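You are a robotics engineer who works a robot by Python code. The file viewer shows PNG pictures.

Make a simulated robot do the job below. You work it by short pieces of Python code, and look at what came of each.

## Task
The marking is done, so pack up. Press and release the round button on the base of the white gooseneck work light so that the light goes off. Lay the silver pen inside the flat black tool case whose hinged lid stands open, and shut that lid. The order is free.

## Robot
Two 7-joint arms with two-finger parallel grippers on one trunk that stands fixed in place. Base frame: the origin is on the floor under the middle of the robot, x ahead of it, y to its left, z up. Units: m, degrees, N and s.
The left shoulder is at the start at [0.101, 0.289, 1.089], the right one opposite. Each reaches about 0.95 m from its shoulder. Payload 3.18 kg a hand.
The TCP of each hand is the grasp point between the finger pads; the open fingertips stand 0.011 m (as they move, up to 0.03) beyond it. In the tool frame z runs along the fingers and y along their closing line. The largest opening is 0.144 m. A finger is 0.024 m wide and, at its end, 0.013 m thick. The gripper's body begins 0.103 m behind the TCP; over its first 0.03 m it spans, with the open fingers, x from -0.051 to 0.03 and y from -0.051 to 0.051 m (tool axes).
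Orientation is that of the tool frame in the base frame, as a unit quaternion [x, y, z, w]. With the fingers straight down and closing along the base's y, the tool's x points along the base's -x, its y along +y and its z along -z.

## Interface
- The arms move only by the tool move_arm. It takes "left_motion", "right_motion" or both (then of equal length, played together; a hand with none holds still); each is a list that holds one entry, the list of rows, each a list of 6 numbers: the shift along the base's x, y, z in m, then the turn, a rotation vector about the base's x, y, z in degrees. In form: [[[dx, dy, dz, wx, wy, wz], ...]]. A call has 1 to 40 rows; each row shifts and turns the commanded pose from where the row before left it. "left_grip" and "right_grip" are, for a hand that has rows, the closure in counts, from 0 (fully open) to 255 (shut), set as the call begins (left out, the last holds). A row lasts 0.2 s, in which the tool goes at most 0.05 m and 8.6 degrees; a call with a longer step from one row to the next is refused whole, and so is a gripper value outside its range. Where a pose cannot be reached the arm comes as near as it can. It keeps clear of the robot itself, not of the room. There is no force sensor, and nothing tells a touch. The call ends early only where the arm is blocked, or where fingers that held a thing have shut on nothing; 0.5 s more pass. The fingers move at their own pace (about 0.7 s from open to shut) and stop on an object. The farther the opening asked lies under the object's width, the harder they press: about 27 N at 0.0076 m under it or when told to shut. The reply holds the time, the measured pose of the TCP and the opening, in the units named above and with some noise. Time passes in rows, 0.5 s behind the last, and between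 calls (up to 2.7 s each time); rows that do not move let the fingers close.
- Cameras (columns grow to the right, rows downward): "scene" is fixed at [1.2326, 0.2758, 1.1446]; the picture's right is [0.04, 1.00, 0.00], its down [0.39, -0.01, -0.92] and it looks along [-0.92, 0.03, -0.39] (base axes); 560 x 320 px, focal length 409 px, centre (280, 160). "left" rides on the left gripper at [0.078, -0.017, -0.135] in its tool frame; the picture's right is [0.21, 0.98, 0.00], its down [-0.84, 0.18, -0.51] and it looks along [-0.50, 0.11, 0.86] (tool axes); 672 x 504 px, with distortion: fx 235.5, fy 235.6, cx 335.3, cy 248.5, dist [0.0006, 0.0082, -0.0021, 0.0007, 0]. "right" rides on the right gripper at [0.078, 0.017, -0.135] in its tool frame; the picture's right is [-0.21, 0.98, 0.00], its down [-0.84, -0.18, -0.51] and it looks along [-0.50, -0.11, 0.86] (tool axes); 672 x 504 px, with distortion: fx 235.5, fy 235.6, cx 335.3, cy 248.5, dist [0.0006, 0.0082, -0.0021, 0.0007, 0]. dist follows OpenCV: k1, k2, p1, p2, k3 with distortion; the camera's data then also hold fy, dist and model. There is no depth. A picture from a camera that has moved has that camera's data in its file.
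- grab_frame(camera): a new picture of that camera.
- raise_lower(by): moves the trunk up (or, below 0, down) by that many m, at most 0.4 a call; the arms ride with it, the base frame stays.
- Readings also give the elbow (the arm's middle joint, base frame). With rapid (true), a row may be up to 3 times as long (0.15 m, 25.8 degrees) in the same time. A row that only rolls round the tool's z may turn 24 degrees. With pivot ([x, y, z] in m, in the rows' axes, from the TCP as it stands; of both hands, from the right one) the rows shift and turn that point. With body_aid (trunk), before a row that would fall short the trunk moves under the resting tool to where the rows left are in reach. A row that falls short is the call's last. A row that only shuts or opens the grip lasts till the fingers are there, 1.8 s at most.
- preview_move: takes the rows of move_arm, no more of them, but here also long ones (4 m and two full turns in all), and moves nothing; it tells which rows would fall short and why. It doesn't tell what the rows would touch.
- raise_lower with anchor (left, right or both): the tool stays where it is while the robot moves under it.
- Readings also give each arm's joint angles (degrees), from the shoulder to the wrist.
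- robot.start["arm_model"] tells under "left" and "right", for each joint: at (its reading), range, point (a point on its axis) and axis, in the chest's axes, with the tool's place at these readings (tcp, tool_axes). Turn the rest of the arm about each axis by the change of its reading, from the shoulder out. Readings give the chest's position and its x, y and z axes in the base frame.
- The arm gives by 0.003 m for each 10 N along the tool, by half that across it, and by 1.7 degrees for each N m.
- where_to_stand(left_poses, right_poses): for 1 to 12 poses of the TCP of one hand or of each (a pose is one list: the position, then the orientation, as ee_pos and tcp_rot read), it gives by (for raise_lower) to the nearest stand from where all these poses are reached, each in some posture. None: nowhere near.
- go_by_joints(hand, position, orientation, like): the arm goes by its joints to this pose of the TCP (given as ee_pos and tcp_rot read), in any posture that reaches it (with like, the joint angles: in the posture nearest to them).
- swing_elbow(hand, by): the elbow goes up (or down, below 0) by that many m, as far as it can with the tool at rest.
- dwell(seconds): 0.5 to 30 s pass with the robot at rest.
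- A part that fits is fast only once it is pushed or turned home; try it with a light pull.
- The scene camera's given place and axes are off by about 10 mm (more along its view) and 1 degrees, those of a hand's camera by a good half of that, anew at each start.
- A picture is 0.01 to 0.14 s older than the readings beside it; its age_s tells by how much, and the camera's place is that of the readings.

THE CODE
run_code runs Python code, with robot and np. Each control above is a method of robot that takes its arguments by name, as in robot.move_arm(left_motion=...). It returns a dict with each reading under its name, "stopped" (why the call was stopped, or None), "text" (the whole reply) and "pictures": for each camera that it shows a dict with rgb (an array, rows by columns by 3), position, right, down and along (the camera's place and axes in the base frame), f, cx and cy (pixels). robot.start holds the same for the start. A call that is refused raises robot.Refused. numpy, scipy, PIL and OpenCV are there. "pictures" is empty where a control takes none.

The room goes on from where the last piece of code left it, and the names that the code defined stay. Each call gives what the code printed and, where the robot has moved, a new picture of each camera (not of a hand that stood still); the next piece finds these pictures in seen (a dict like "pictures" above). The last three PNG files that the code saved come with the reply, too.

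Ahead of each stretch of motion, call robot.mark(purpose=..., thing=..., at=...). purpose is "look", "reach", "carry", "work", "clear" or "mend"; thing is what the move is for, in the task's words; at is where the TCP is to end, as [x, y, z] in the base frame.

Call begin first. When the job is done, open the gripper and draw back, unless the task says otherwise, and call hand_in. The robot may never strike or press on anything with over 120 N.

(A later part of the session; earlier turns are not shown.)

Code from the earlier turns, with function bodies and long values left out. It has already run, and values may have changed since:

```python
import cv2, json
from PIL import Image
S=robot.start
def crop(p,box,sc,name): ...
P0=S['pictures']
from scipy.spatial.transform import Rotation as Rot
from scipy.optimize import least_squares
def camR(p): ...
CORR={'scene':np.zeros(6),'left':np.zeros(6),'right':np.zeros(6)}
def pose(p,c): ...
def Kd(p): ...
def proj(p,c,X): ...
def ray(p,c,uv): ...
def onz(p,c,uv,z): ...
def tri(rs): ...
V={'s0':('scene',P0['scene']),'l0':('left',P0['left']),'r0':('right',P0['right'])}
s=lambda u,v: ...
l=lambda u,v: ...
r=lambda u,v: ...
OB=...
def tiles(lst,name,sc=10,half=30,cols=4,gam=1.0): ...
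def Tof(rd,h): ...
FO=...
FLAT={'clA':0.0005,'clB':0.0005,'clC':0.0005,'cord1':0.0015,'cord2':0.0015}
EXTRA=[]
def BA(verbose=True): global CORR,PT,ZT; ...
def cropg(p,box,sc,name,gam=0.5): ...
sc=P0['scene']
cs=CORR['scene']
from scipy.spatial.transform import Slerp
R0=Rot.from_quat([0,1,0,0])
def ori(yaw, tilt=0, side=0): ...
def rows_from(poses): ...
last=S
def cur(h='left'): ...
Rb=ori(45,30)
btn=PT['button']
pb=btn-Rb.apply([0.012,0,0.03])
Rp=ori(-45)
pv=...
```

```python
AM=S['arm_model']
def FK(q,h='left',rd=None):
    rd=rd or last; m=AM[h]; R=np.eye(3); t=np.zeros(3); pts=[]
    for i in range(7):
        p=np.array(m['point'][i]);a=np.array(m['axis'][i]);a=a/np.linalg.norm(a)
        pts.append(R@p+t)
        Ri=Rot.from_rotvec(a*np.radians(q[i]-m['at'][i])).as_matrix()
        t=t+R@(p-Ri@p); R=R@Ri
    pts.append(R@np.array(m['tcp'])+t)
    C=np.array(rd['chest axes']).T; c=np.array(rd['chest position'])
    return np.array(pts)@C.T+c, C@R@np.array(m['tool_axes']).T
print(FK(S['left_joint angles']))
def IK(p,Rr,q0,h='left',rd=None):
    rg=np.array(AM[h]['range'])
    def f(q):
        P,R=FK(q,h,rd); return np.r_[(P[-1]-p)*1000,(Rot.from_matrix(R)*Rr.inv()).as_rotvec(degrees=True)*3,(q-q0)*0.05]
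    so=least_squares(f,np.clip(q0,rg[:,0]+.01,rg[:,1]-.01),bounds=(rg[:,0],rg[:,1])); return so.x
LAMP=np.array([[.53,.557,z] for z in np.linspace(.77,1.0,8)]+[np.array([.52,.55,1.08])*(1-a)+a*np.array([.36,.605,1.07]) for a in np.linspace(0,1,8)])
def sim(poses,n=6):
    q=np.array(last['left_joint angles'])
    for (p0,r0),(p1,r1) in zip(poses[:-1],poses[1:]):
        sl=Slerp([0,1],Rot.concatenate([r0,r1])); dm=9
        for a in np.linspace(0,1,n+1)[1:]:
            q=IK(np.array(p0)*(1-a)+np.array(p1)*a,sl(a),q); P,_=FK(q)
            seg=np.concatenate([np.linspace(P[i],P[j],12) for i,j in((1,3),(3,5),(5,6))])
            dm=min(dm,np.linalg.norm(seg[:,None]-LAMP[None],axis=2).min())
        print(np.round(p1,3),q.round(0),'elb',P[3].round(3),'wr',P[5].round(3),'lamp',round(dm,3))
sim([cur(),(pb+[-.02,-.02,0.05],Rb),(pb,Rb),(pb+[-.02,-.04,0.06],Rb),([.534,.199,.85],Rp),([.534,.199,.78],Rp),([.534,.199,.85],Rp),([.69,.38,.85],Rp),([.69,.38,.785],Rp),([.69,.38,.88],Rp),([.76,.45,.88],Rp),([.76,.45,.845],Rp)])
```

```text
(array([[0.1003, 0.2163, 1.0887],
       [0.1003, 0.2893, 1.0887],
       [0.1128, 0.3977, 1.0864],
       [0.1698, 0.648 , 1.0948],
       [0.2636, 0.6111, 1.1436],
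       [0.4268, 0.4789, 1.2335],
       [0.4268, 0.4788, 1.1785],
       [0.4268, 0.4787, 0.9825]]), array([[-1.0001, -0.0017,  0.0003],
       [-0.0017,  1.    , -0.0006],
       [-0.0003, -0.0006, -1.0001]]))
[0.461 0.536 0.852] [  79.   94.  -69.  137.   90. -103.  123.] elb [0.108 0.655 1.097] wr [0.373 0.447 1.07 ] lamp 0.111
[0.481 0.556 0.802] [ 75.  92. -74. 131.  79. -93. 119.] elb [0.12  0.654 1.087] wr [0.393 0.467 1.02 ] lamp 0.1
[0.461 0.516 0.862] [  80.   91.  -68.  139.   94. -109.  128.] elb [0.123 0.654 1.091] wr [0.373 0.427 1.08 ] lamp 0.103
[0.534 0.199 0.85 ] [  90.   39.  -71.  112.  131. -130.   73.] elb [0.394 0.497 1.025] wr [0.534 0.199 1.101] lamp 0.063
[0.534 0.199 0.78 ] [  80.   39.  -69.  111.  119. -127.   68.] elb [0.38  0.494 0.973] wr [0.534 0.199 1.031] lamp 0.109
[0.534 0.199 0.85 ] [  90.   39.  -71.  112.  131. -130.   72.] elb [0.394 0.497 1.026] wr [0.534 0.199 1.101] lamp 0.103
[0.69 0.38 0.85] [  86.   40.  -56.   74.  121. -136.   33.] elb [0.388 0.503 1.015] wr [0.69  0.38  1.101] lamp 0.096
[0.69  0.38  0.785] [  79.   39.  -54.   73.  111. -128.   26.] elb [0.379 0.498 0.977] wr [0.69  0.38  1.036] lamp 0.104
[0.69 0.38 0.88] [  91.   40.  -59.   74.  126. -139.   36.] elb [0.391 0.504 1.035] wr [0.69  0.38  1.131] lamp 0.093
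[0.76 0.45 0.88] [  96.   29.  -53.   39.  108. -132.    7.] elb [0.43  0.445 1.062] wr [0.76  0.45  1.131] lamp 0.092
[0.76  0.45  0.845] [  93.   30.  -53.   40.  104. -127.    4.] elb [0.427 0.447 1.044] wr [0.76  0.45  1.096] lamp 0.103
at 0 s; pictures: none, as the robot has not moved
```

```python
def swing(q,dz,n=8):
    P,R=FK(q);p=P[-1];Rr=Rot.from_matrix(R);z0=P[3][2];rg=np.array(AM['left']['range'])
    for a in np.linspace(0,1,n+1)[1:]:
        q0=q.copy()
        def f(q):
            P,R=FK(q); return np.r_[(P[-1]-p)*1000,(Rot.from_matrix(R)*Rr.inv()).as_rotvec(degrees=True)*3,(q-q0)*0.02,(P[3][2]-z0-a*dz)*100]
        q=least_squares(f,np.clip(q0,rg[:,0]+.01,rg[:,1]-.01),bounds=(rg[:,0],rg[:,1])).x
    print('swing',q.round(0),FK(q)[0][3]); return q
def sim(poses,n=6,q=None):
    q=np.array(last['left_joint angles']) if q is None else q
    for (p0,r0),(p1,r1) in zip(poses[:-1],poses[1:]):
        sl=Slerp([0,1],Rot.concatenate([r0,r1])); dm=9
        for a in np.linspace(0,1,n+1)[1:]:
            q=IK(np.array(p0)*(1-a)+np.array(p1)*a,sl(a),q); P,_=FK(q)
            seg=np.concatenate([np.linspace(P[i],P[j],12) for i,j in((1,3),(3,5),(5,6))])
            dm=min(dm,np.linalg.norm(seg[:,None]-LAMP[None],axis=2).min())
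        print(np.round(p1,3),q.round(0),'elb',P[3].round(3),'wr',P[5].round(3),'lamp',round(dm,3),'err',round(np.linalg.norm(P[-1]-p1),4))
    return q
q=sim([cur(),(pb+[-.02,-.02,0.05],Rb),(pb,Rb),(pb+[-.02,-.04,0.06],Rb)])
for dz in (0.22,-0.2):
    q2=swing(q,dz)
    sim([(pb+[-.02,-.04,0.06],Rb),([.534,.199,.85],Rp),([.534,.199,.78],Rp),([.534,.199,.85],Rp),([.69,.38,.85],Rp),([.69,.38,.785],Rp),([.69,.38,.88],Rp),([.76,.45,.88],Rp),([.76,.45,.845],Rp)],q=q2)
```

```text
[0.461 0.536 0.852] [  79.   94.  -69.  137.   90. -103.  123.] elb [0.108 0.655 1.097] wr [0.373 0.447 1.07 ] lamp 0.111 err 0.0
[0.481 0.556 0.802] [ 75.  92. -74. 131.  79. -93. 119.] elb [0.12  0.654 1.087] wr [0.393 0.467 1.02 ] lamp 0.1 err 0.0
[0.461 0.516 0.862] [  80.   91.  -68.  139.   94. -109.  128.] elb [0.123 0.654 1.091] wr [0.373 0.427 1.08 ] lamp 0.103 err 0.0
swing [  4. 131. -12. 139.  80. -60. 131.] [0.1731 0.57   1.311 ]
[0.534 0.199 0.85 ] [-44. 147.  52. 112. 130. -75.  42.] elb [0.382 0.467 1.239] wr [0.534 0.199 1.101] lamp 0.173 err 0.0
[0.534 0.199 0.78 ] [-54. 147.  53. 111. 119. -72.  45.] elb [0.403 0.467 1.189] wr [0.534 0.199 1.031] lamp 0.163 err 0.0
[0.534 0.199 0.85 ] [-46. 146.  55. 112. 130. -78.  44.] elb [0.384 0.473 1.228] wr [0.534 0.199 1.101] lamp 0.168 err 0.0
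[0.69 0.38 0.85] [-56. 140.  57.  74. 137. -91.   9.] elb [0.384 0.504 1.172] wr [0.69  0.38  1.101] lamp 0.115 err 0.0
[0.69  0.38  0.785] [-63. 140.  57.  73. 132. -83.   7.] elb [0.393 0.502 1.141] wr [0.69  0.38  1.036] lamp 0.097 err 0.0
[0.69 0.38 0.88] [-53. 140.  57.  74. 140. -94.  10.] elb [0.381 0.503 1.186] wr [0.69  0.38  1.131] lamp 0.1 err 0.0
[0.76 0.45 0.88] [ -66.  147.   72.   42.  138. -106.   -4.] elb [0.419 0.463 1.134] wr [0.756 0.45  1.131] lamp 0.106 err 0.0013
[0.76  0.45  0.845] [-66. 147.  64.  44. 140. -98.  -8.] elb [0.418 0.464 1.13 ] wr [0.754 0.45  1.096] lamp 0.099 err 0.002
swing [ 162.   97. -147.  140.   94. -114.  126.] [0.1089 0.6529 1.0533]
[0.534 0.199 0.85 ] [ 129.   37. -119.  112.  128.  -84.   48.] elb [0.387 0.485 1.203] wr [0.534 0.199 1.101] lamp 0.125 err 0.0
[0.534 0.199 0.78 ] [ 121.   36. -120.  111.  118.  -78.   48.] elb [0.403 0.48  1.163] wr [0.534 0.199 1.031] lamp 0.137 err 0.0
[0.534 0.199 0.85 ] [ 129.   37. -119.  112.  128.  -84.   48.] elb [0.387 0.485 1.203] wr [0.534 0.199 1.101] lamp 0.141 err 0.0
[0.69 0.38 0.85] [ 120.   42. -116.   74.  134.  -95.   12.] elb [0.384 0.51  1.155] wr [0.69  0.38  1.101] lamp 0.106 err 0.0
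[0.69  0.38  0.785] [ 114.   41. -116.   73.  129.  -88.    9.] elb [0.391 0.508 1.124] wr [0.69  0.38  1.036] lamp 0.091 err 0.0
[0.69 0.38 0.88] [ 123.   41. -116.   74.  137.  -98.   13.] elb [0.381 0.509 1.17 ] wr [0.69  0.38  1.131] lamp 0.093 err 0.0
[0.76 0.45 0.88] [ 115.   31. -112.   39.  142. -105.   -6.] elb [0.423 0.454 1.139] wr [0.76  0.45  1.131] lamp 0.109 err 0.0
[0.76  0.45  0.845] [ 112.   32. -112.   40.  139. -101.   -8.] elb [0.424 0.456 1.122] wr [0.76  0.45  1.096] lamp 0.102 err 0.0
at 0 s; pictures: none, as the robot has not moved
```

```python
from math import comb
def ease(n,acc=0.25):
    t=(np.arange(n)+.5)/n; v=np.minimum(1,np.minimum(t,1-t)/acc); return np.r_[0,np.cumsum(v)/v.sum()]
def bez(ctrl,a):
    ctrl=np.array(ctrl,float);m=len(ctrl)-1
    return sum(comb(m,i)*a**i*(1-a)**(m-i)*ctrl[i] for i in range(m+1))
def path(ctrl,r0,r1,n,rspan=(0,1),acc=0.25):
    T=np.linspace(0,1,201);B=np.array([bez(ctrl,a) for a in T]);L=np.r_[0,np.cumsum(np.linalg.norm(np.diff(B,axis=0),axis=1))];L=L/max(L[-1],1e-9)
    sl=Slerp([0,1],Rot.concatenate([r0,r1]))
    return [(bez(ctrl,np.interp(a,L,T)),sl(np.clip((a-rspan[0])/(rspan[1]-rspan[0]),0,1))) for a in ease(n,acc)]
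def show(rd):
    print({k:v for k,v in rd.items() if k not in('pictures','text')})
def go(poses,grip=None,rposes=None):
    global last
    kw=dict(left_motion=[rows_from(poses)])
    if grip is not None: kw['left_grip']=int(grip)
    if rposes is not None: kw['right_motion']=[rows_from(rposes)]
    rd=robot.move_arm(**kw); last={**last,**rd}; show(rd); return rd
p0,r0=cur(); ph=pb+[-.016,-.016,0.042]
ps=path([p0,[.413,.468,.92],ph],r0,Rb,11)
print(np.abs(np.array(rows_from(ps))).max(0))
robot.mark(purpose='reach',thing='round button on the base of the work light',at=[float(a) for a in ph])
R1=go(ps,255)
```

```text
[0.0078 0.011  0.0191 1.4234 3.4364 5.3121]
{'stopped': None, 'time_s': 2.7, 'left_ee_pos': [0.4672, 0.5385, 0.8453], 'left_tcp_rot': [-0.37, 0.893, 0.099, 0.237], 'left_opening': 0.0, 'left_joint angles': [73.0, 93.7, -65.1, 135.6, 88.1, -101.0, 122.0], 'left_elbow': [0.1121, 0.6522, 1.0994], 'right_ee_pos': [0.4931, 0.0477, 1.0251], 'right_tcp_rot': [-0.001, 1.0, 0.0, 0.0], 'right_opening': 0.1441, 'right_joint angles': [131.0, 3.9, -91.5, 87.5, -99.7, 111.7, -132.9], 'right_elbow': [0.4281, -0.2811, 1.2554], "left joints allow a turn about the tool's z of": [290.0, -50.0], 'trunk travel left (down, up)': [-0.173, 0.197], 'chest position': [0.0811, 0.0007, 1.0936], 'chest axes': [[0.9695, 0.0, -0.2449], [0.0, 1.0, 0.0], [0.2449, 0.0, 0.9695]]}
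at 3 s; pictures: scene, left
```

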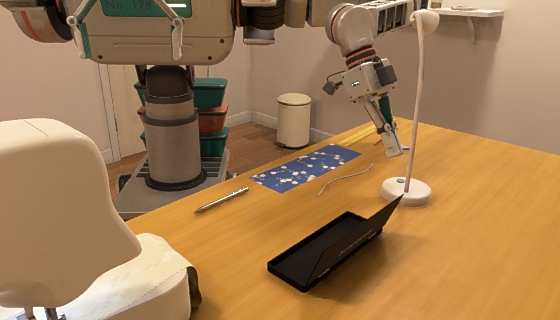

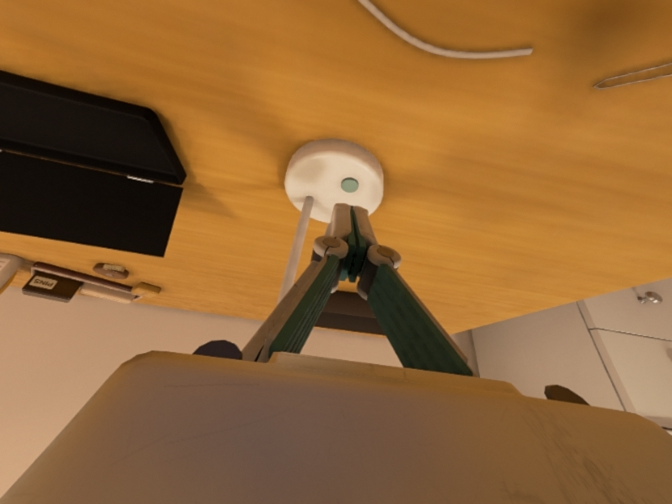

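```python
P1=dict(seen)
V['l1']=('left',P1['left']);V['s1']=('scene',P1['scene'])
crop(P1['left'],(275,125,405,255),9,'a.png')
crop(P1['scene'],(310,0,450,215),6,'b.png')
cropg(P1['left'],(0,50,220,270),5,'c.png')
for k in ['button','stem','cord2','lidF','cFrontF']: print(k,proj(P1['left'],CORR['left'],PT[k]))
t,R=Tof(R1,'left')
for z in (.025,.03,.035):
    X=t+np.array([[.0117,0,z],[-.0117,0,z]])@R.T
    print(z,proj(P1['left'],CORR['left'],X[0]),proj(P1['scene'],CORR['scene'],X).ravel())
```

```text
button [[350.2    184.0713]]
stem [[310.0021 197.503 ]]
cord2 [[532.3382  48.5355]]
lidF [[163.0545 255.38  ]]
cFrontF [[148.8191 112.5163]]
0.025 [[350.2326 208.1958]] [391.86   156.0925 401.7426 153.5195]
0.03 [[349.9029 205.6489]] [392.6946 158.3784 402.5923 155.8537]
0.035 [[349.5896 203.2278]] [393.5288 160.6632 403.4416 158.1869]
at 3 s; pictures: a.png, b.png, c.png
```

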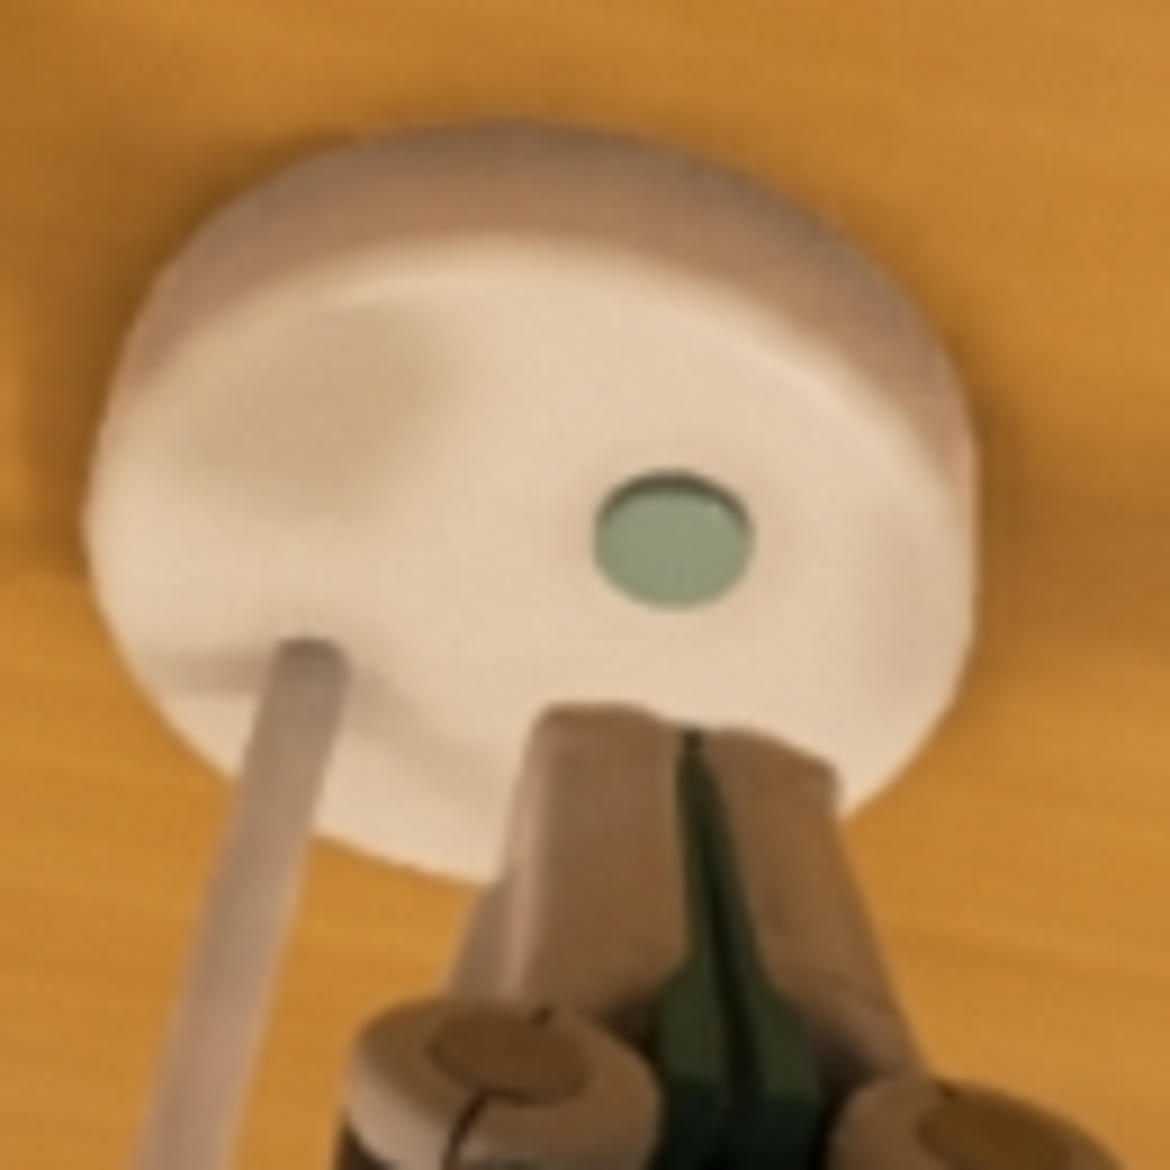

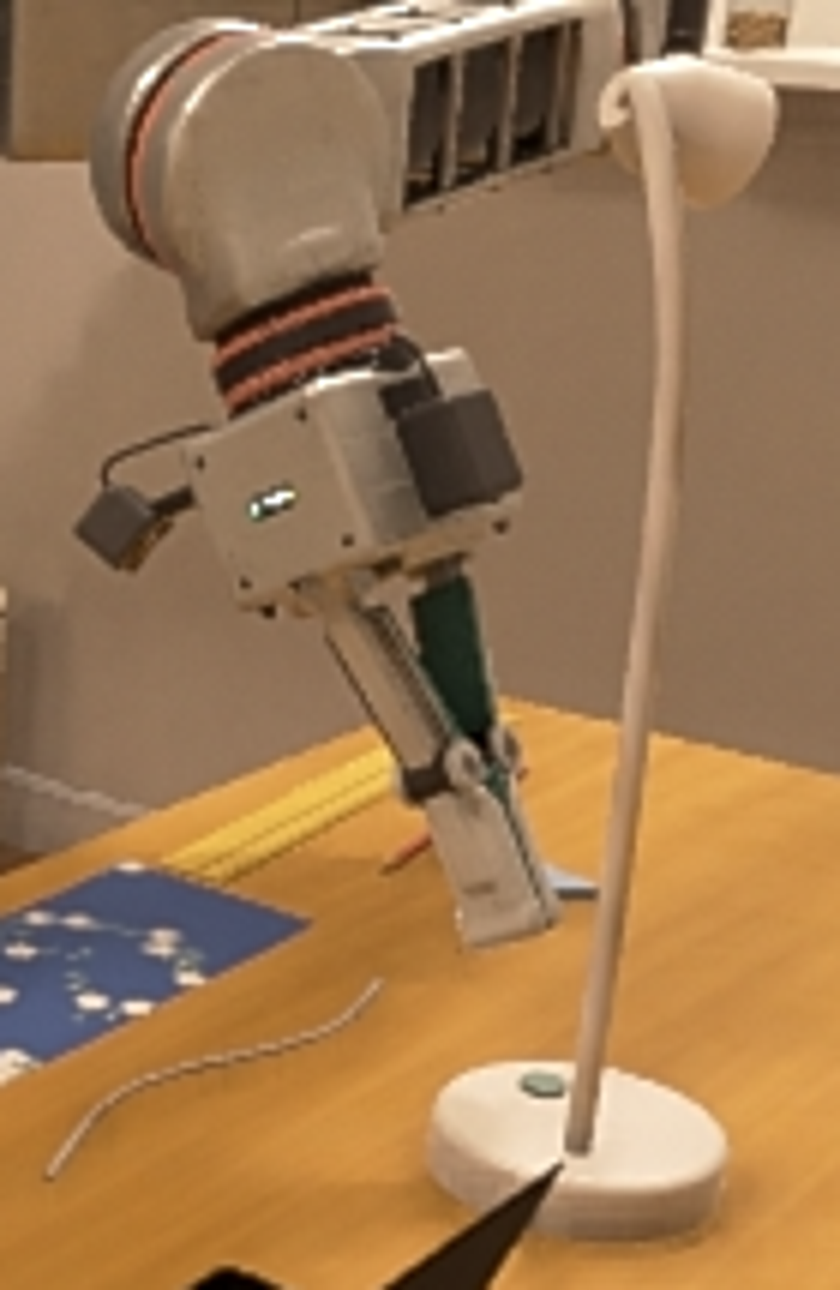

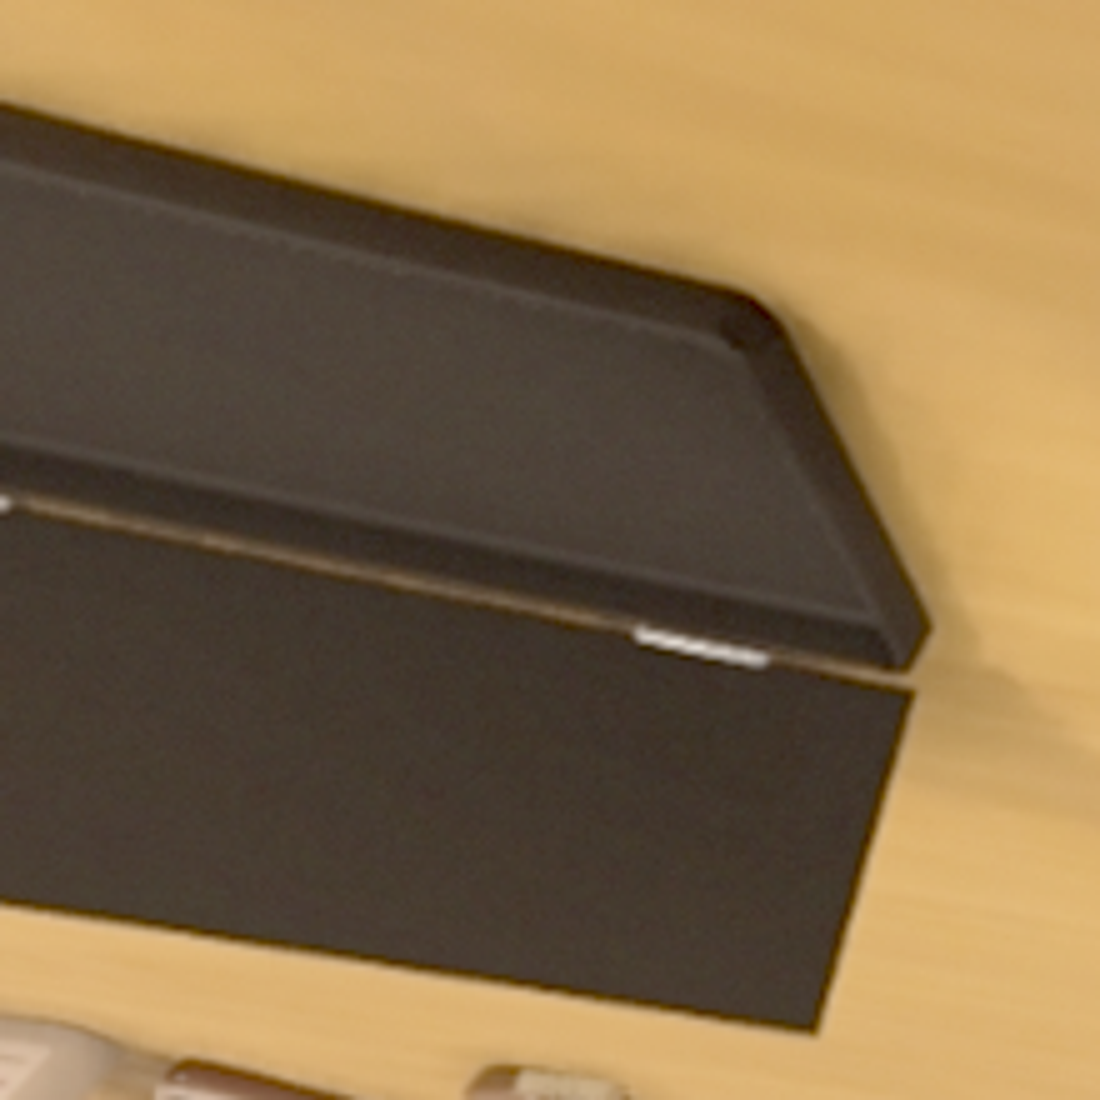

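```python
OB['button']['l1']=(349.3,185.4); OB['lidF']['l1']=(817/5-.5,1034/5+50-.5); OB['cord2']['l1']=(532,50)
FO.append(('l1',R1,'left',1,0,(351.4,205.6))) if False else None
BA()
btn=PT['button']; pb=btn-Rb.apply([0.011,0.0005,0.029]); print(pb)
p0,r0=cur(); pe=pb+[0,0,-0.0048]
ps=path([p0,pb+[0,0,0.026],pb+[0,0,0.02],pb+[0,0,0.004]],r0,Rb,5)+[(pb+[0,0,z],Rb) for z in (0.001,-0.002,-0.0048,-0.0048)]
robot.mark(purpose='work',thing='round button on the base of the work light',at=[float(a) for a in pe])
R2=go(ps)
P2=R2['pictures']; print(P2.keys())
```

```text
{'scene': array([-0.0009,  0.0039,  0.0037, -0.006 ,  0.0101, -0.014 ]), 'left': array([-0.0065,  0.0053,  0.0064, -0.0056, -0.0074,  0.0023]), 'right': array([ 0.0027,  0.0029,  0.0051, -0.0001,  0.0103,  0.0029])} [0.0101 0.0117 0.7495] [0.0011 0.0002 0.0015] 17.065739794954236
pentip [0.581  0.1523 0.7553] [0.0013 0.0009 0.0017]
penend [0.4877 0.2456 0.7541] [0.0011 0.0008 0.0017]
clA [0.4282 0.2469 0.7498] [0.0011 0.0008 0.0016]
clB [0.4998 0.3153 0.7499] [0.0011 0.0008 0.0015]
clC [0.2903 0.5274 0.7501] [0.0011 0.001  0.0016]
cord1 [0.5132 0.3875 0.7512] [0.0011 0.0009 0.0015]
cord2 [0.3536 0.538  0.7512] [0.0007 0.0009 0.0015]
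button [0.4852 0.5588 0.7717] [0.0008 0.0009 0.0014]
stem [0.5305 0.5566 0.769 ] [0.0012 0.0011 0.0017]
lidF [0.6612 0.5003 0.8345] [0.0012 0.0008 0.0012]
cFrontF [0.5898 0.4298 0.7595] [0.0013 0.001  0.0016]
cFrontN [0.7403 0.2827 0.7627] [0.0017 0.0012 0.0017]
cBackN [0.7889 0.3335 0.7632] [0.0018 0.0013 0.0017]
[]
[0.482  0.5549 0.8023]
{'stopped': None, 'time_s': 4.6, 'left_ee_pos': [0.4822, 0.5556, 0.799], 'left_tcp_rot': [-0.369, 0.891, 0.101, 0.245], 'left_opening': 0.0, 'left_joint angles': [68.4, 91.8, -68.8, 130.8, 77.5, -92.6, 119.5], 'left_elbow': [0.1244, 0.6526, 1.0867], 'right_ee_pos': [0.4926, 0.0472, 1.0253], 'right_tcp_rot': [-0.001, 1.0, 0.0, 0.0], 'right_opening': 0.1441, 'right_joint angles': [130.9, 3.9, -91.6, 87.5, -99.7, 111.6, -132.9], 'right_elbow': [0.4281, -0.2811, 1.2554], "left joints allow a turn about the tool's z of": [290.0, -50.0], 'trunk travel left (down, up)': [-0.173, 0.197], 'chest position': [0.081, 0.0001, 1.094], 'chest axes': [[0.9699, 0.0001, -0.2437], [0.0, 1.0, 0.0005], [0.2437, -0.0005, 0.9699]]}
dict_keys([])
at 5 s; pictures: scene, left
```

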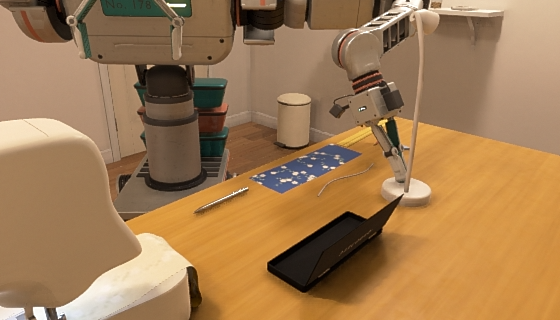

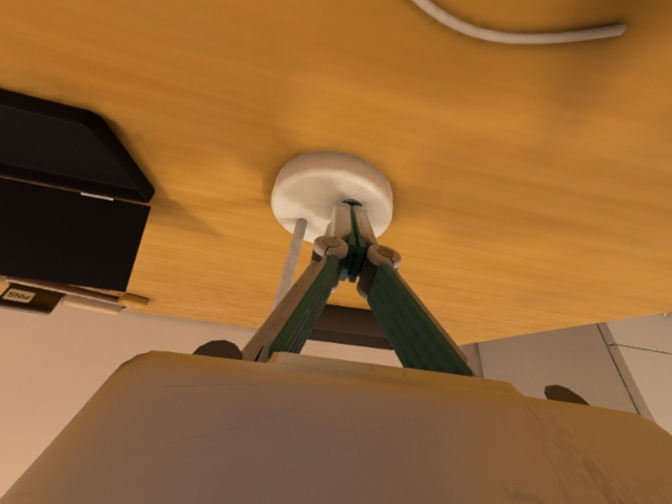

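```python
P2=dict(seen)
crop(P2['left'],(305,165,395,245),12,'a.png')
def ratio(a,b,name):
    A=cv2.GaussianBlur(a['rgb'].astype(np.float32),(0,0),1.5).mean(2);B=cv2.GaussianBlur(b['rgb'].astype(np.float32),(0,0),1.5).mean(2)
    d=np.log((B+5)/(A+5)); print(np.median(d)); d-=np.median(d)
    Image.fromarray(np.clip(128+d*600,0,255).astype(np.uint8)).resize((1120,640)).save(name)
ratio(P1['scene'],P2['scene'],'b.png')
Image.fromarray(np.vstack([P['scene']['rgb'][100:230,240:560] for P in (P0,P1,P2)])).resize((960,1170),Image.BICUBIC).save('c.png')
```

```text
-0.0002303985
at 5 s; pictures: a.png, b.png, c.png
```

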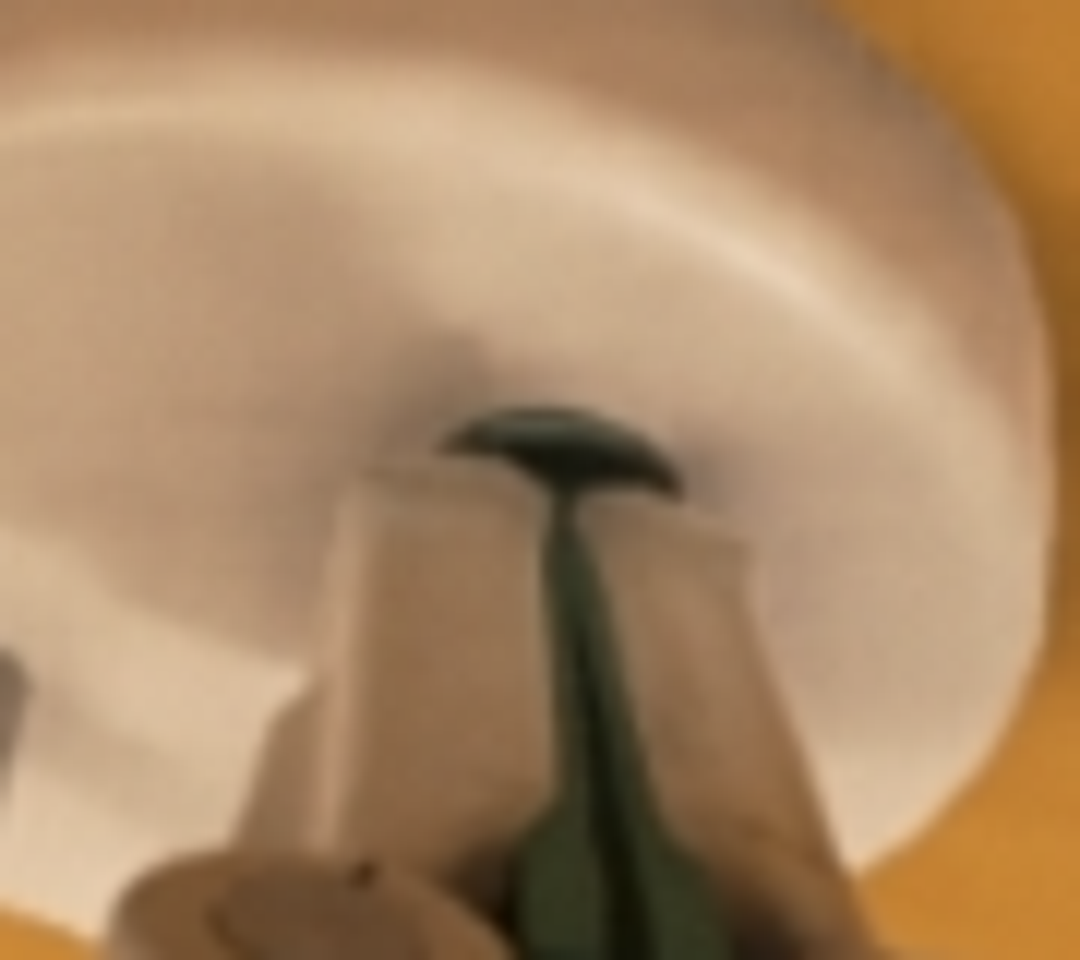

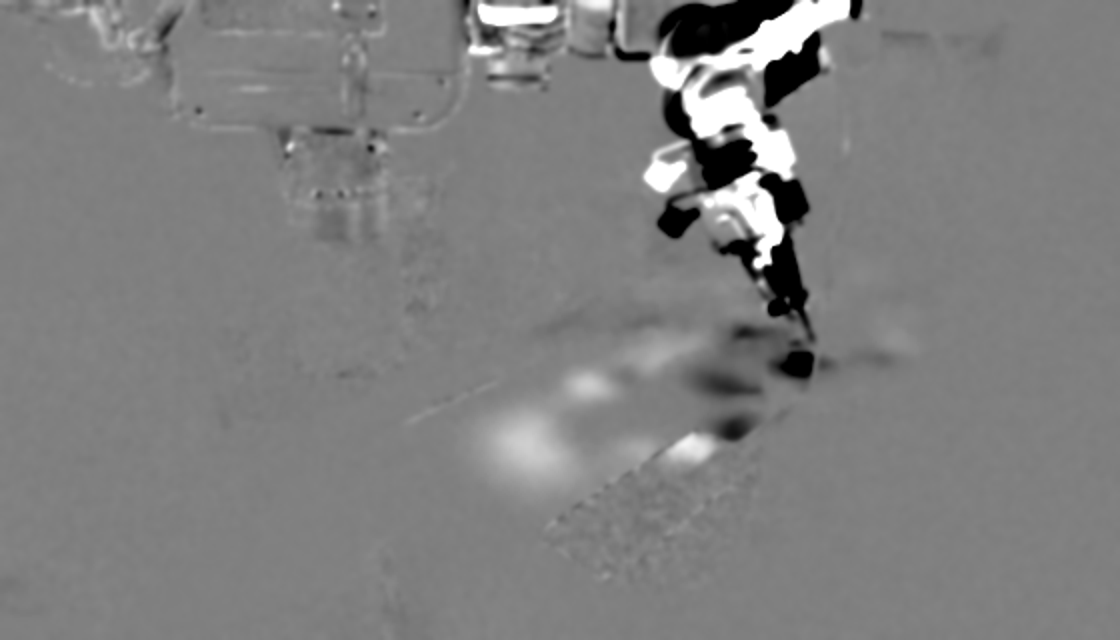

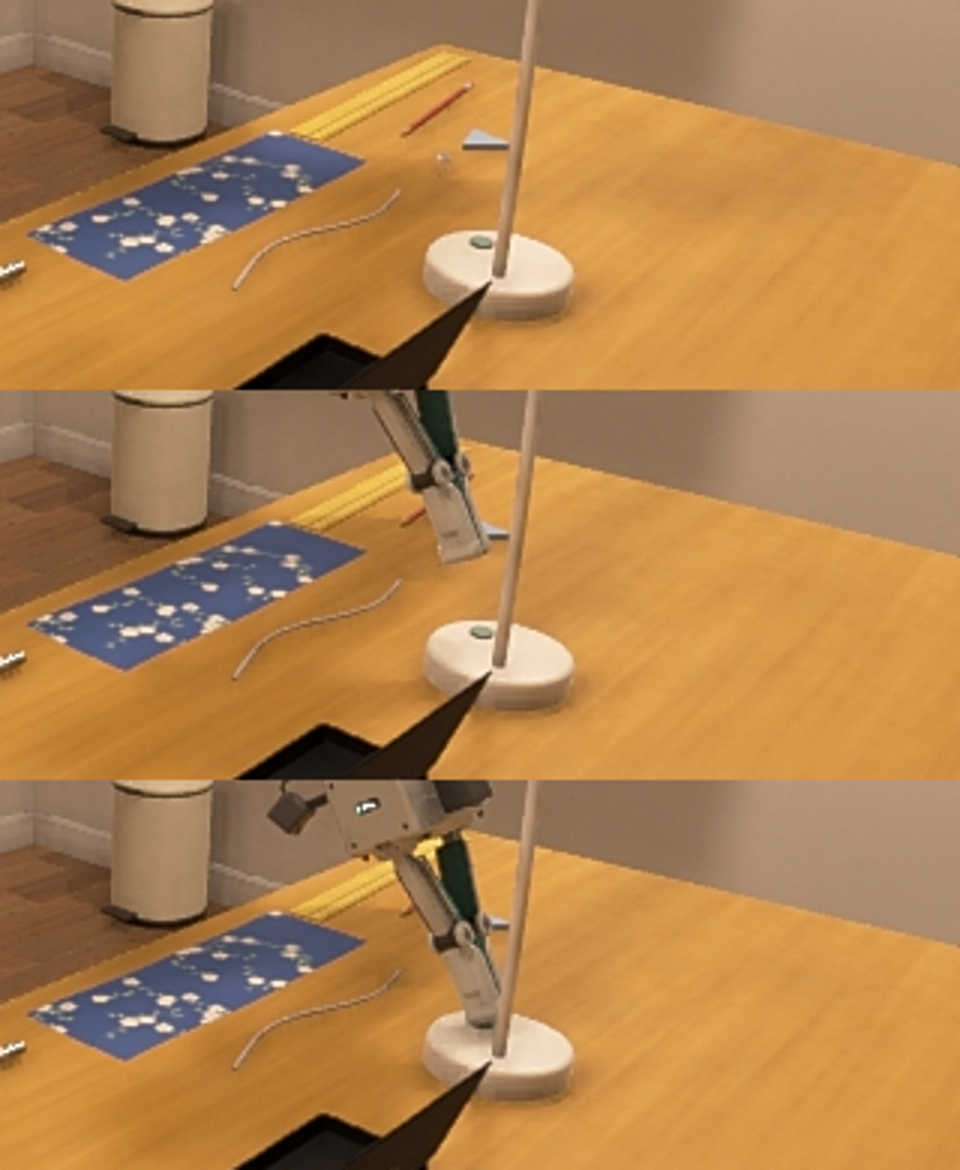

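```python
pe2=pe+[0,0,-0.002]
pc=pb+[-.02,-.035,0.065]
ps=[(pe,Rb),(pe2,Rb),(pe2,Rb)]+path([pe2,pb+[0,0,0.03],pc],Rb,Rb,5)[1:]
robot.mark(purpose='work',thing='round button on the base of the work light',at=[float(a) for a in pc])
R3=go(ps)
s3=robot.grab_frame(camera='scene')['pictures']['scene']
ratio(P1['scene'],s3,'b.png')
```

```text
{'stopped': None, 'time_s': 6.5, 'left_ee_pos': [0.4613, 0.5227, 0.8683], 'left_tcp_rot': [-0.37, 0.891, 0.101, 0.242], 'left_opening': 0.0, 'left_joint angles': [73.0, 93.0, -60.6, 138.8, 93.6, -107.6, 126.6], 'left_elbow': [0.1143, 0.654, 1.0982], 'right_ee_pos': [0.493, 0.0477, 1.0251], 'right_tcp_rot': [-0.001, 1.0, 0.0, -0.001], 'right_opening': 0.1436, 'right_joint angles': [131.0, 3.9, -91.5, 87.5, -99.7, 111.7, -132.9], 'right_elbow': [0.4281, -0.2811, 1.2554], "left joints allow a turn about the tool's z of": [290.0, -40.0], 'trunk travel left (down, up)': [-0.173, 0.197], 'chest position': [0.0815, 0.0003, 1.0933], 'chest axes': [[0.9695, 0.0, -0.245], [0.0, 1.0, 0.0], [0.245, 0.0, 0.9695]]}
-0.0003086805
at 6 s; pictures: scene, left, b.png
```

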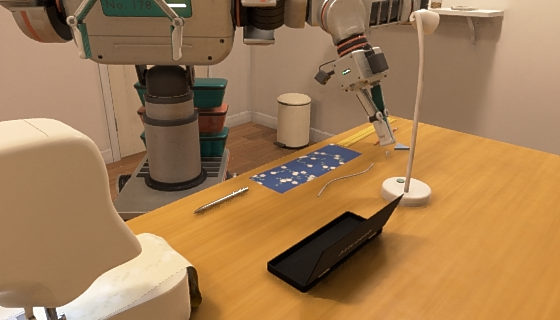

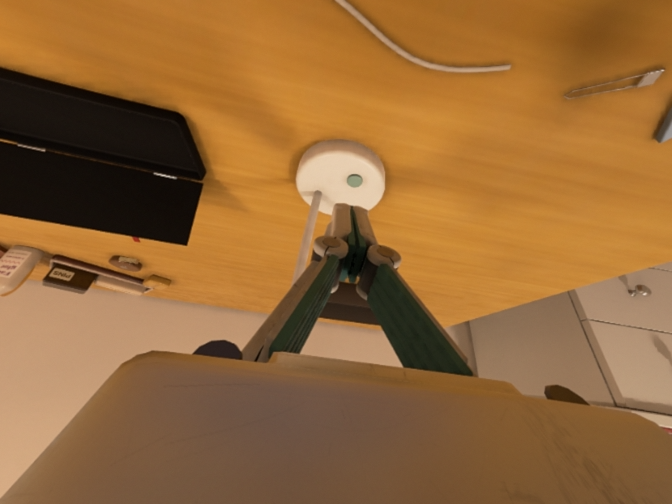

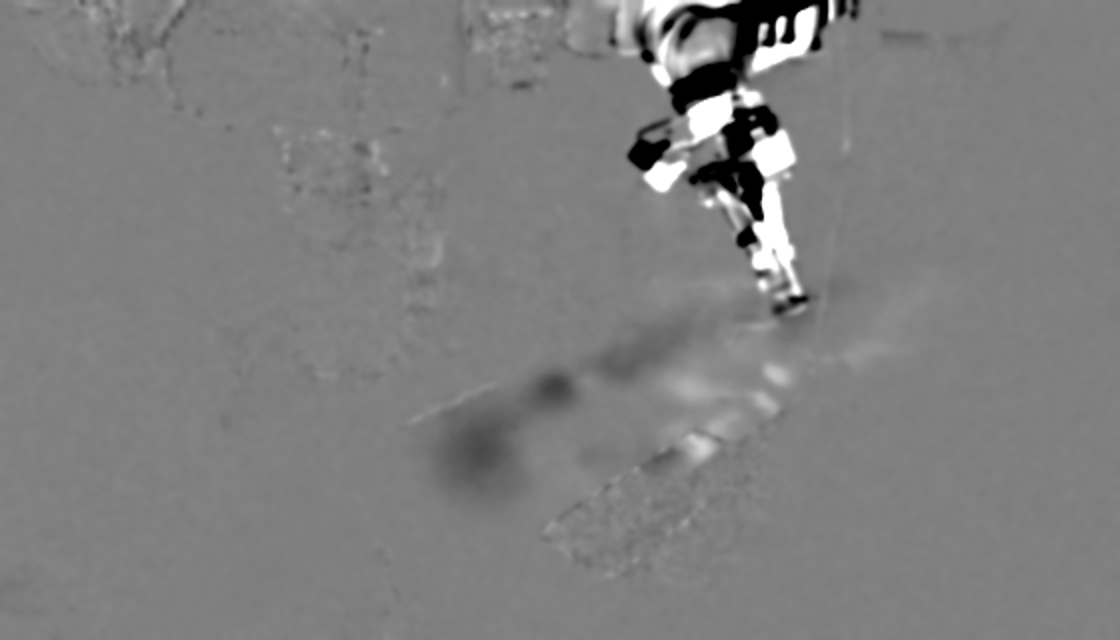

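```python
P3=dict(seen)
Image.fromarray(np.hstack([P['scene']['rgb'][0:60,385:450] for P in (P0,P1,P2,P3)])).resize((65*4*6,360),Image.BICUBIC).save('a.png')
for P in (P0,P1,P2,P3):
    a=P['scene']['rgb'].astype(float)
    print(a[16:24,427:435].mean((0,1)),a[28:32,425:431].mean((0,1)),a[130:150,425:450].mean((0,1)),a[160:200,460:540].mean((0,1)),a[70:110,430:470].mean((0,1)))
def ratio(a,b,name,g=2500,sg=4):
    A=cv2.GaussianBlur(a['rgb'].astype(np.float32),(0,0),sg).mean(2);B=cv2.GaussianBlur(b['rgb'].astype(np.float32),(0,0),sg).mean(2)
    d=np.log((B+5)/(A+5)); print(np.median(d))
    Image.fromarray(np.clip(128+d*g,0,255).astype(np.uint8)).resize((1120,640)).save(name)
ratio(P1['scene'],P3['scene'],'b.png')
tiles([(P0['left'],(384,216)),(P1['left'],(349,185)),(P2['left'],(351,203)),(P3['left'],(354,180))],'c.png',sc=14,half=20,cols=2)
```

```text
[186.0312 151.0781 119.2969] [158.375  116.5417  76.4583] [222.974 161.16   79.088] [213.0759 150.2297  73.5828] [142.8638 112.9944  86.3456]
[185.6875 150.7188 119.1875] [156.3333 115.375   76.375 ] [213.638 152.06   75.94 ] [216.0269 152.8853  74.5578] [142.5263 112.6819  86.1275]
[185.9375 150.8281 119.3906] [154.7917 114.875   75.7083] [214.004 152.46   76.02 ] [215.8722 152.7094  74.3947] [142.5863 112.6525  86.0669]
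[185.6406 150.7344 119.0469] [156.25   115.6667  76.0833] [212.978 151.4    75.616] [216.0641 152.8806  74.4881] [142.4644 112.5463  86.025 ]
-0.00029553368
at 6 s; pictures: a.png, b.png, c.png
```

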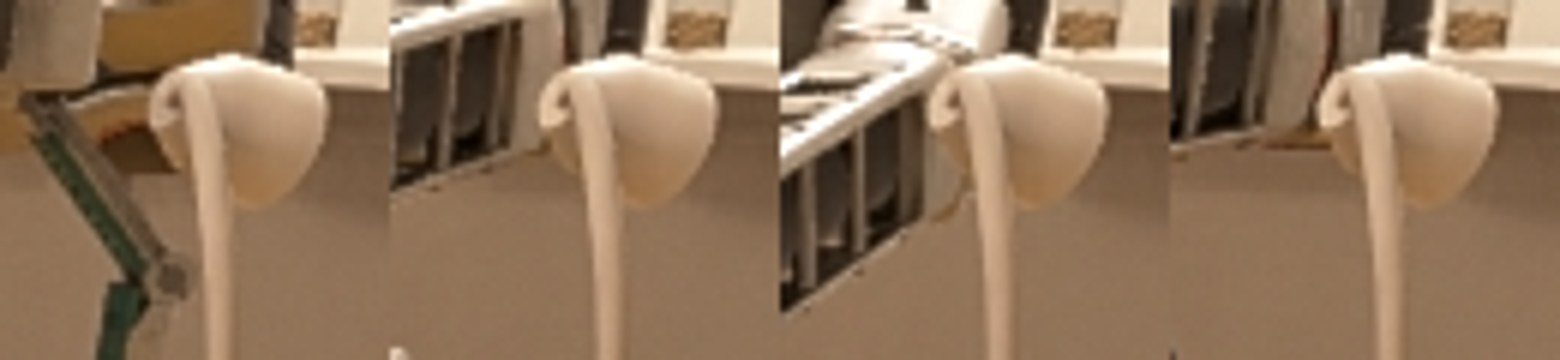

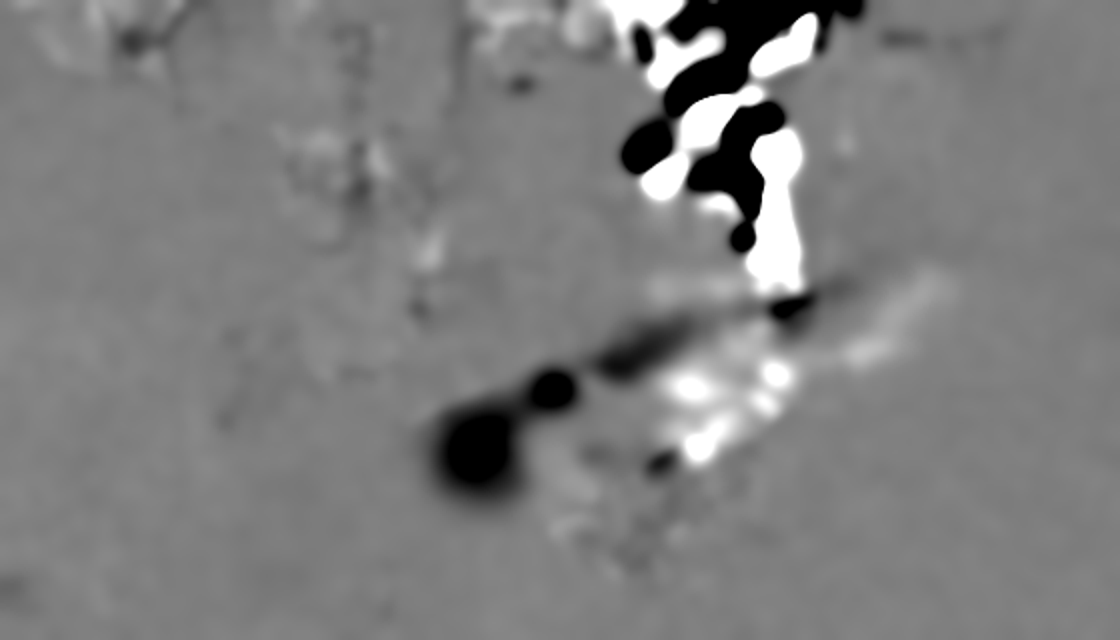

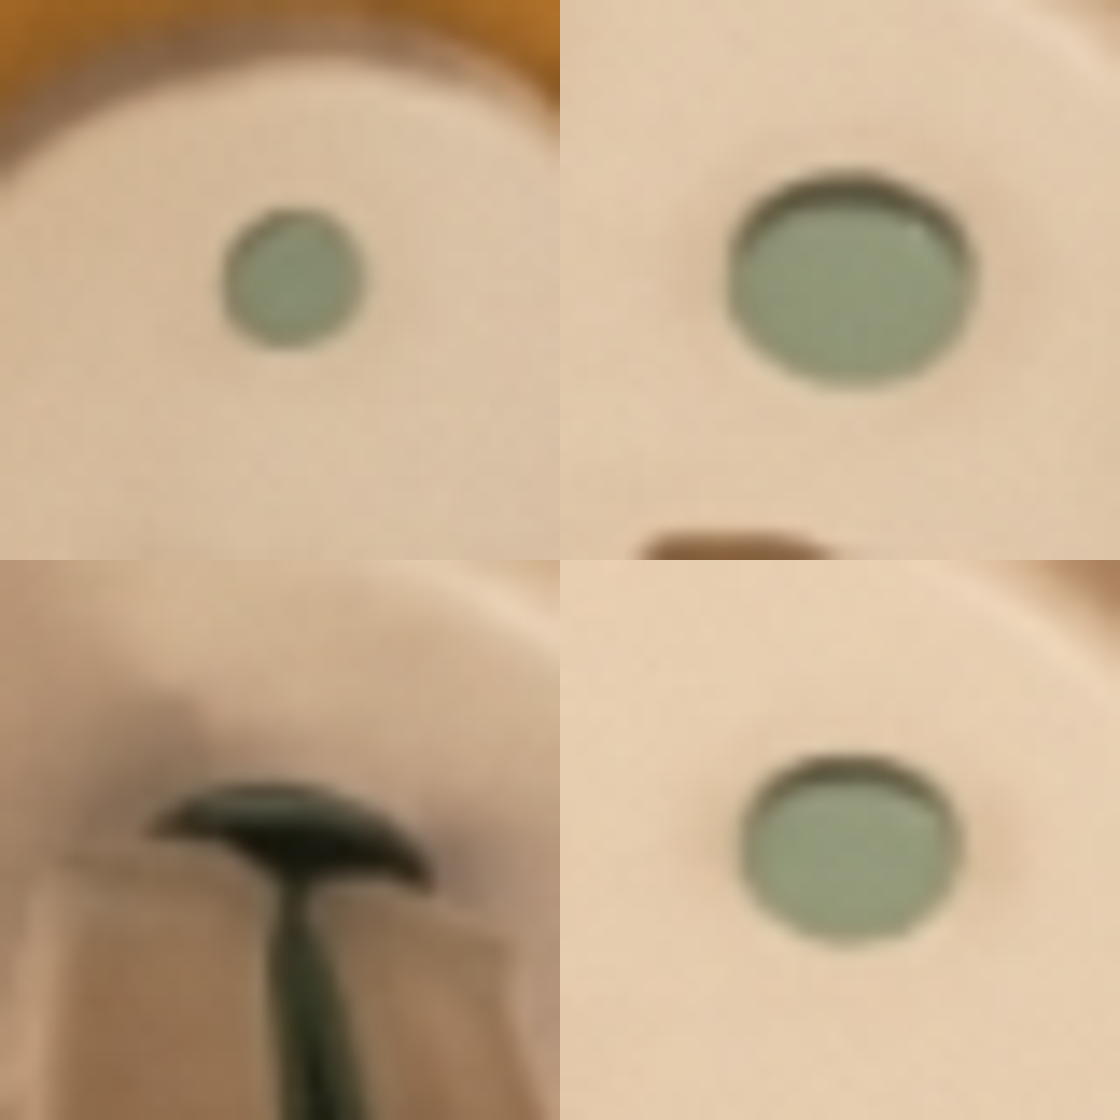

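```python
fr=[robot.grab_frame(camera='scene')['pictures']['scene']['rgb'].astype(float) for i in range(6)]
aft=np.mean(fr,0); bef=np.mean([P0['scene']['rgb'],P1['scene']['rgb']],0)
print((aft-P1['scene']['rgb']).mean(2)[9:36,409:441].round(0).astype(int))
Image.fromarray(np.hstack([P1['scene']['rgb'][2:44,402:446],aft[2:44,402:446]]).astype(np.uint8)).resize((88*18,42*18),Image.LANCZOS).save('a.png')
```

```text
[[ -8 -20 -81 -92 -28  60  74  32 -19 -17 -15   1  11   8   7   9 -31  -9 -65   4   4  -3  -1  -1   1   1   1   0   2  -1   0   0]
 [ -3 -14 -87 -63 -29  44  37  11 -12   0   1   1   1   0   1   1   1   2   1   3   0   0   0   1   1   1   0   0   1   0  -1  -1]
 [ -4 -33 -97 -42 -27  10  -7  -3   0   0   1   1   1   0   1   1   1   3   1   1  -1  -1  -1  -1  -1  -1  -1   0   0   1  -1   0]
 [ -4 -66 -64   7   0  -7  -8  -1   1   1   1   0   1   0   0   1   0   0   0  -1  -1   0   1  -1   0   0  -1   0   0  -1  -1  -2]
 [-20 -71 -12  11  -6  -8  -2   1   1   0   2   1   1   0  -1  -1  -1   0   1   0  -1   0   2   0   0   0  -2   0  -1   1  -2   0]
 [-31 -45  -2   3  -4  -4   1   1  -1  -1   2   5   1   0   0  -1   1   0   0   0   1   0   1  -1  -1  -1   0   0   0   1  -1  -2]
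 [-64 -19   4  -2   3   2  -1  -1   1   0   2   4   1   0  -1   0   2   0  -1   1   0   0   0   0  -1  -2   0  -1   0  -1  -2  -3]
 [-51   8   5   0  10   6  -2   0   0   1   0   5   1   1  -1   0   0   0  -1   1   0   0   0  -1   0   0  -2   1  -1   0  -2  -6]
 [-20   8   3   5   5  -2  -3   0   0   0   0   3   4   0   1   1  -1   0   0  -1   0  -1   1   0  -1   0   0   0   1   0   0  -5]
 [-18   6   0  -1  -2  -1   0   1   1   2   1   5   4   0   0  -1  -1  -1   0   1  -1   0   0   1   0   0   0  -1  -1   2   7  -3]
 [-34   3   2   1  -3   0   2   1   0   2   1   1   7   1   1   1   1  -1   0   0   0   0   0   1  -1   0   1  -1  -1   0  -2  -2]
 [-41   8   1   1   0   2   1  -1  -1   1   0  -1   6  -1   0   0  -1  -2  -1   0   1   1   0  -1   2   1  -1   0   0   0   0   0]
 [-48  -8   1   3   2   1   1   0   1   0   1   2  15   1   0   1   1   0  -1   0   1   0   0   0   1   0   1  -1   2   0   0   0]
 [-25  -1   5   2   4   2   1  -1   2   1   0   1   3  -1  -3  -1  -1   0   0   0   0  -1   0   0   0   1   1  -1   2   0  -2  -3]
 [-31   0   4   0   2   2   3   0   1   0   0   2   4   1  -1   0   0  -2  -2   0  -1  -1   0   1   0   1   0   1   1   1  -1  -2]
 [-47 -14  -9   3   2   1   2  -7   0   1   1   2   2 -10  -3   0  -1  -1  -1   0   0  -2   0   1   0   0   0   1   2   1  -1  -1]
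 [ 28  29  12   6   4   4   2  -1   0   1   1   0   2   7  -2  -1   0   1  -1   0   1   0   1  -1   1   0   0   0   1  -1   0  -1]
 [  7   7   1  -4   2   1   1   2  -2   0   1  -1   1   6  -1   0  -1  -1  -1   0   0   0   0   1   0  -1   1   0   1   2   1   1]
 [  1   1   2   1   3   2   1   3   0  -1   1   0   0   3  -1  -1  -1   1   0  -1   1  -1  -1  -1   0  -1  -1   0   0   0   1   1]
 [  0   1   2   2   3   2   1  -1   0   0   1   0   1   4  -2   1  -1   0   0  -1   0  -1   0  -1  -1  -1  -1   0   0   1   2  -1]
 [ -1   0   1  -2   0   0   1   0   0   1   1   1   1   3   1   1   0  -1   0   0   0  -1   0   0  -1   0   1  -1   1   1   1   0]
 [ -2   1   0  -1   3   0   2   0  -1   0  -1   2   1   3   0   0   1   0  -1   1   0   1  -1   0   0   0   0   0   0   0  -1  -1]
 [  0   0   1   0   2   1   3   1 -11  -1   1   2   0   2  -2   0   1   1   1   0   0   1  -1  -3  -3   2   0   0   0   2   0   1]
 [  0   0   1   2   0   1   1   1   1   1   1   1   1   2   0   0   2   1   0   0   1   0   0   3   1   1   1   0   1   2   0   1]
 [  0   2   0   2   0  -1   2   1  -1   0  -2   1   1   2   0  -2  -1   0   1  -1   1   2   3   7   0  -1   0   0   0   0   1   1]
 [  0   0  -1  -3   0   0   1   1  -1   0   0   1   0   0  -1  -2  -7  -1   0   2   1   0   1   3  -1   0   0   1   0   0   1   0]
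 [  1   1   1  -1  -1   1   1   0   1  -2   0  -1   1   0   7   1   0  -1   1   0   1   0   0   1   0   0   1  -1  -1   1   0   0]]
at 6 s; pictures: a.png
```

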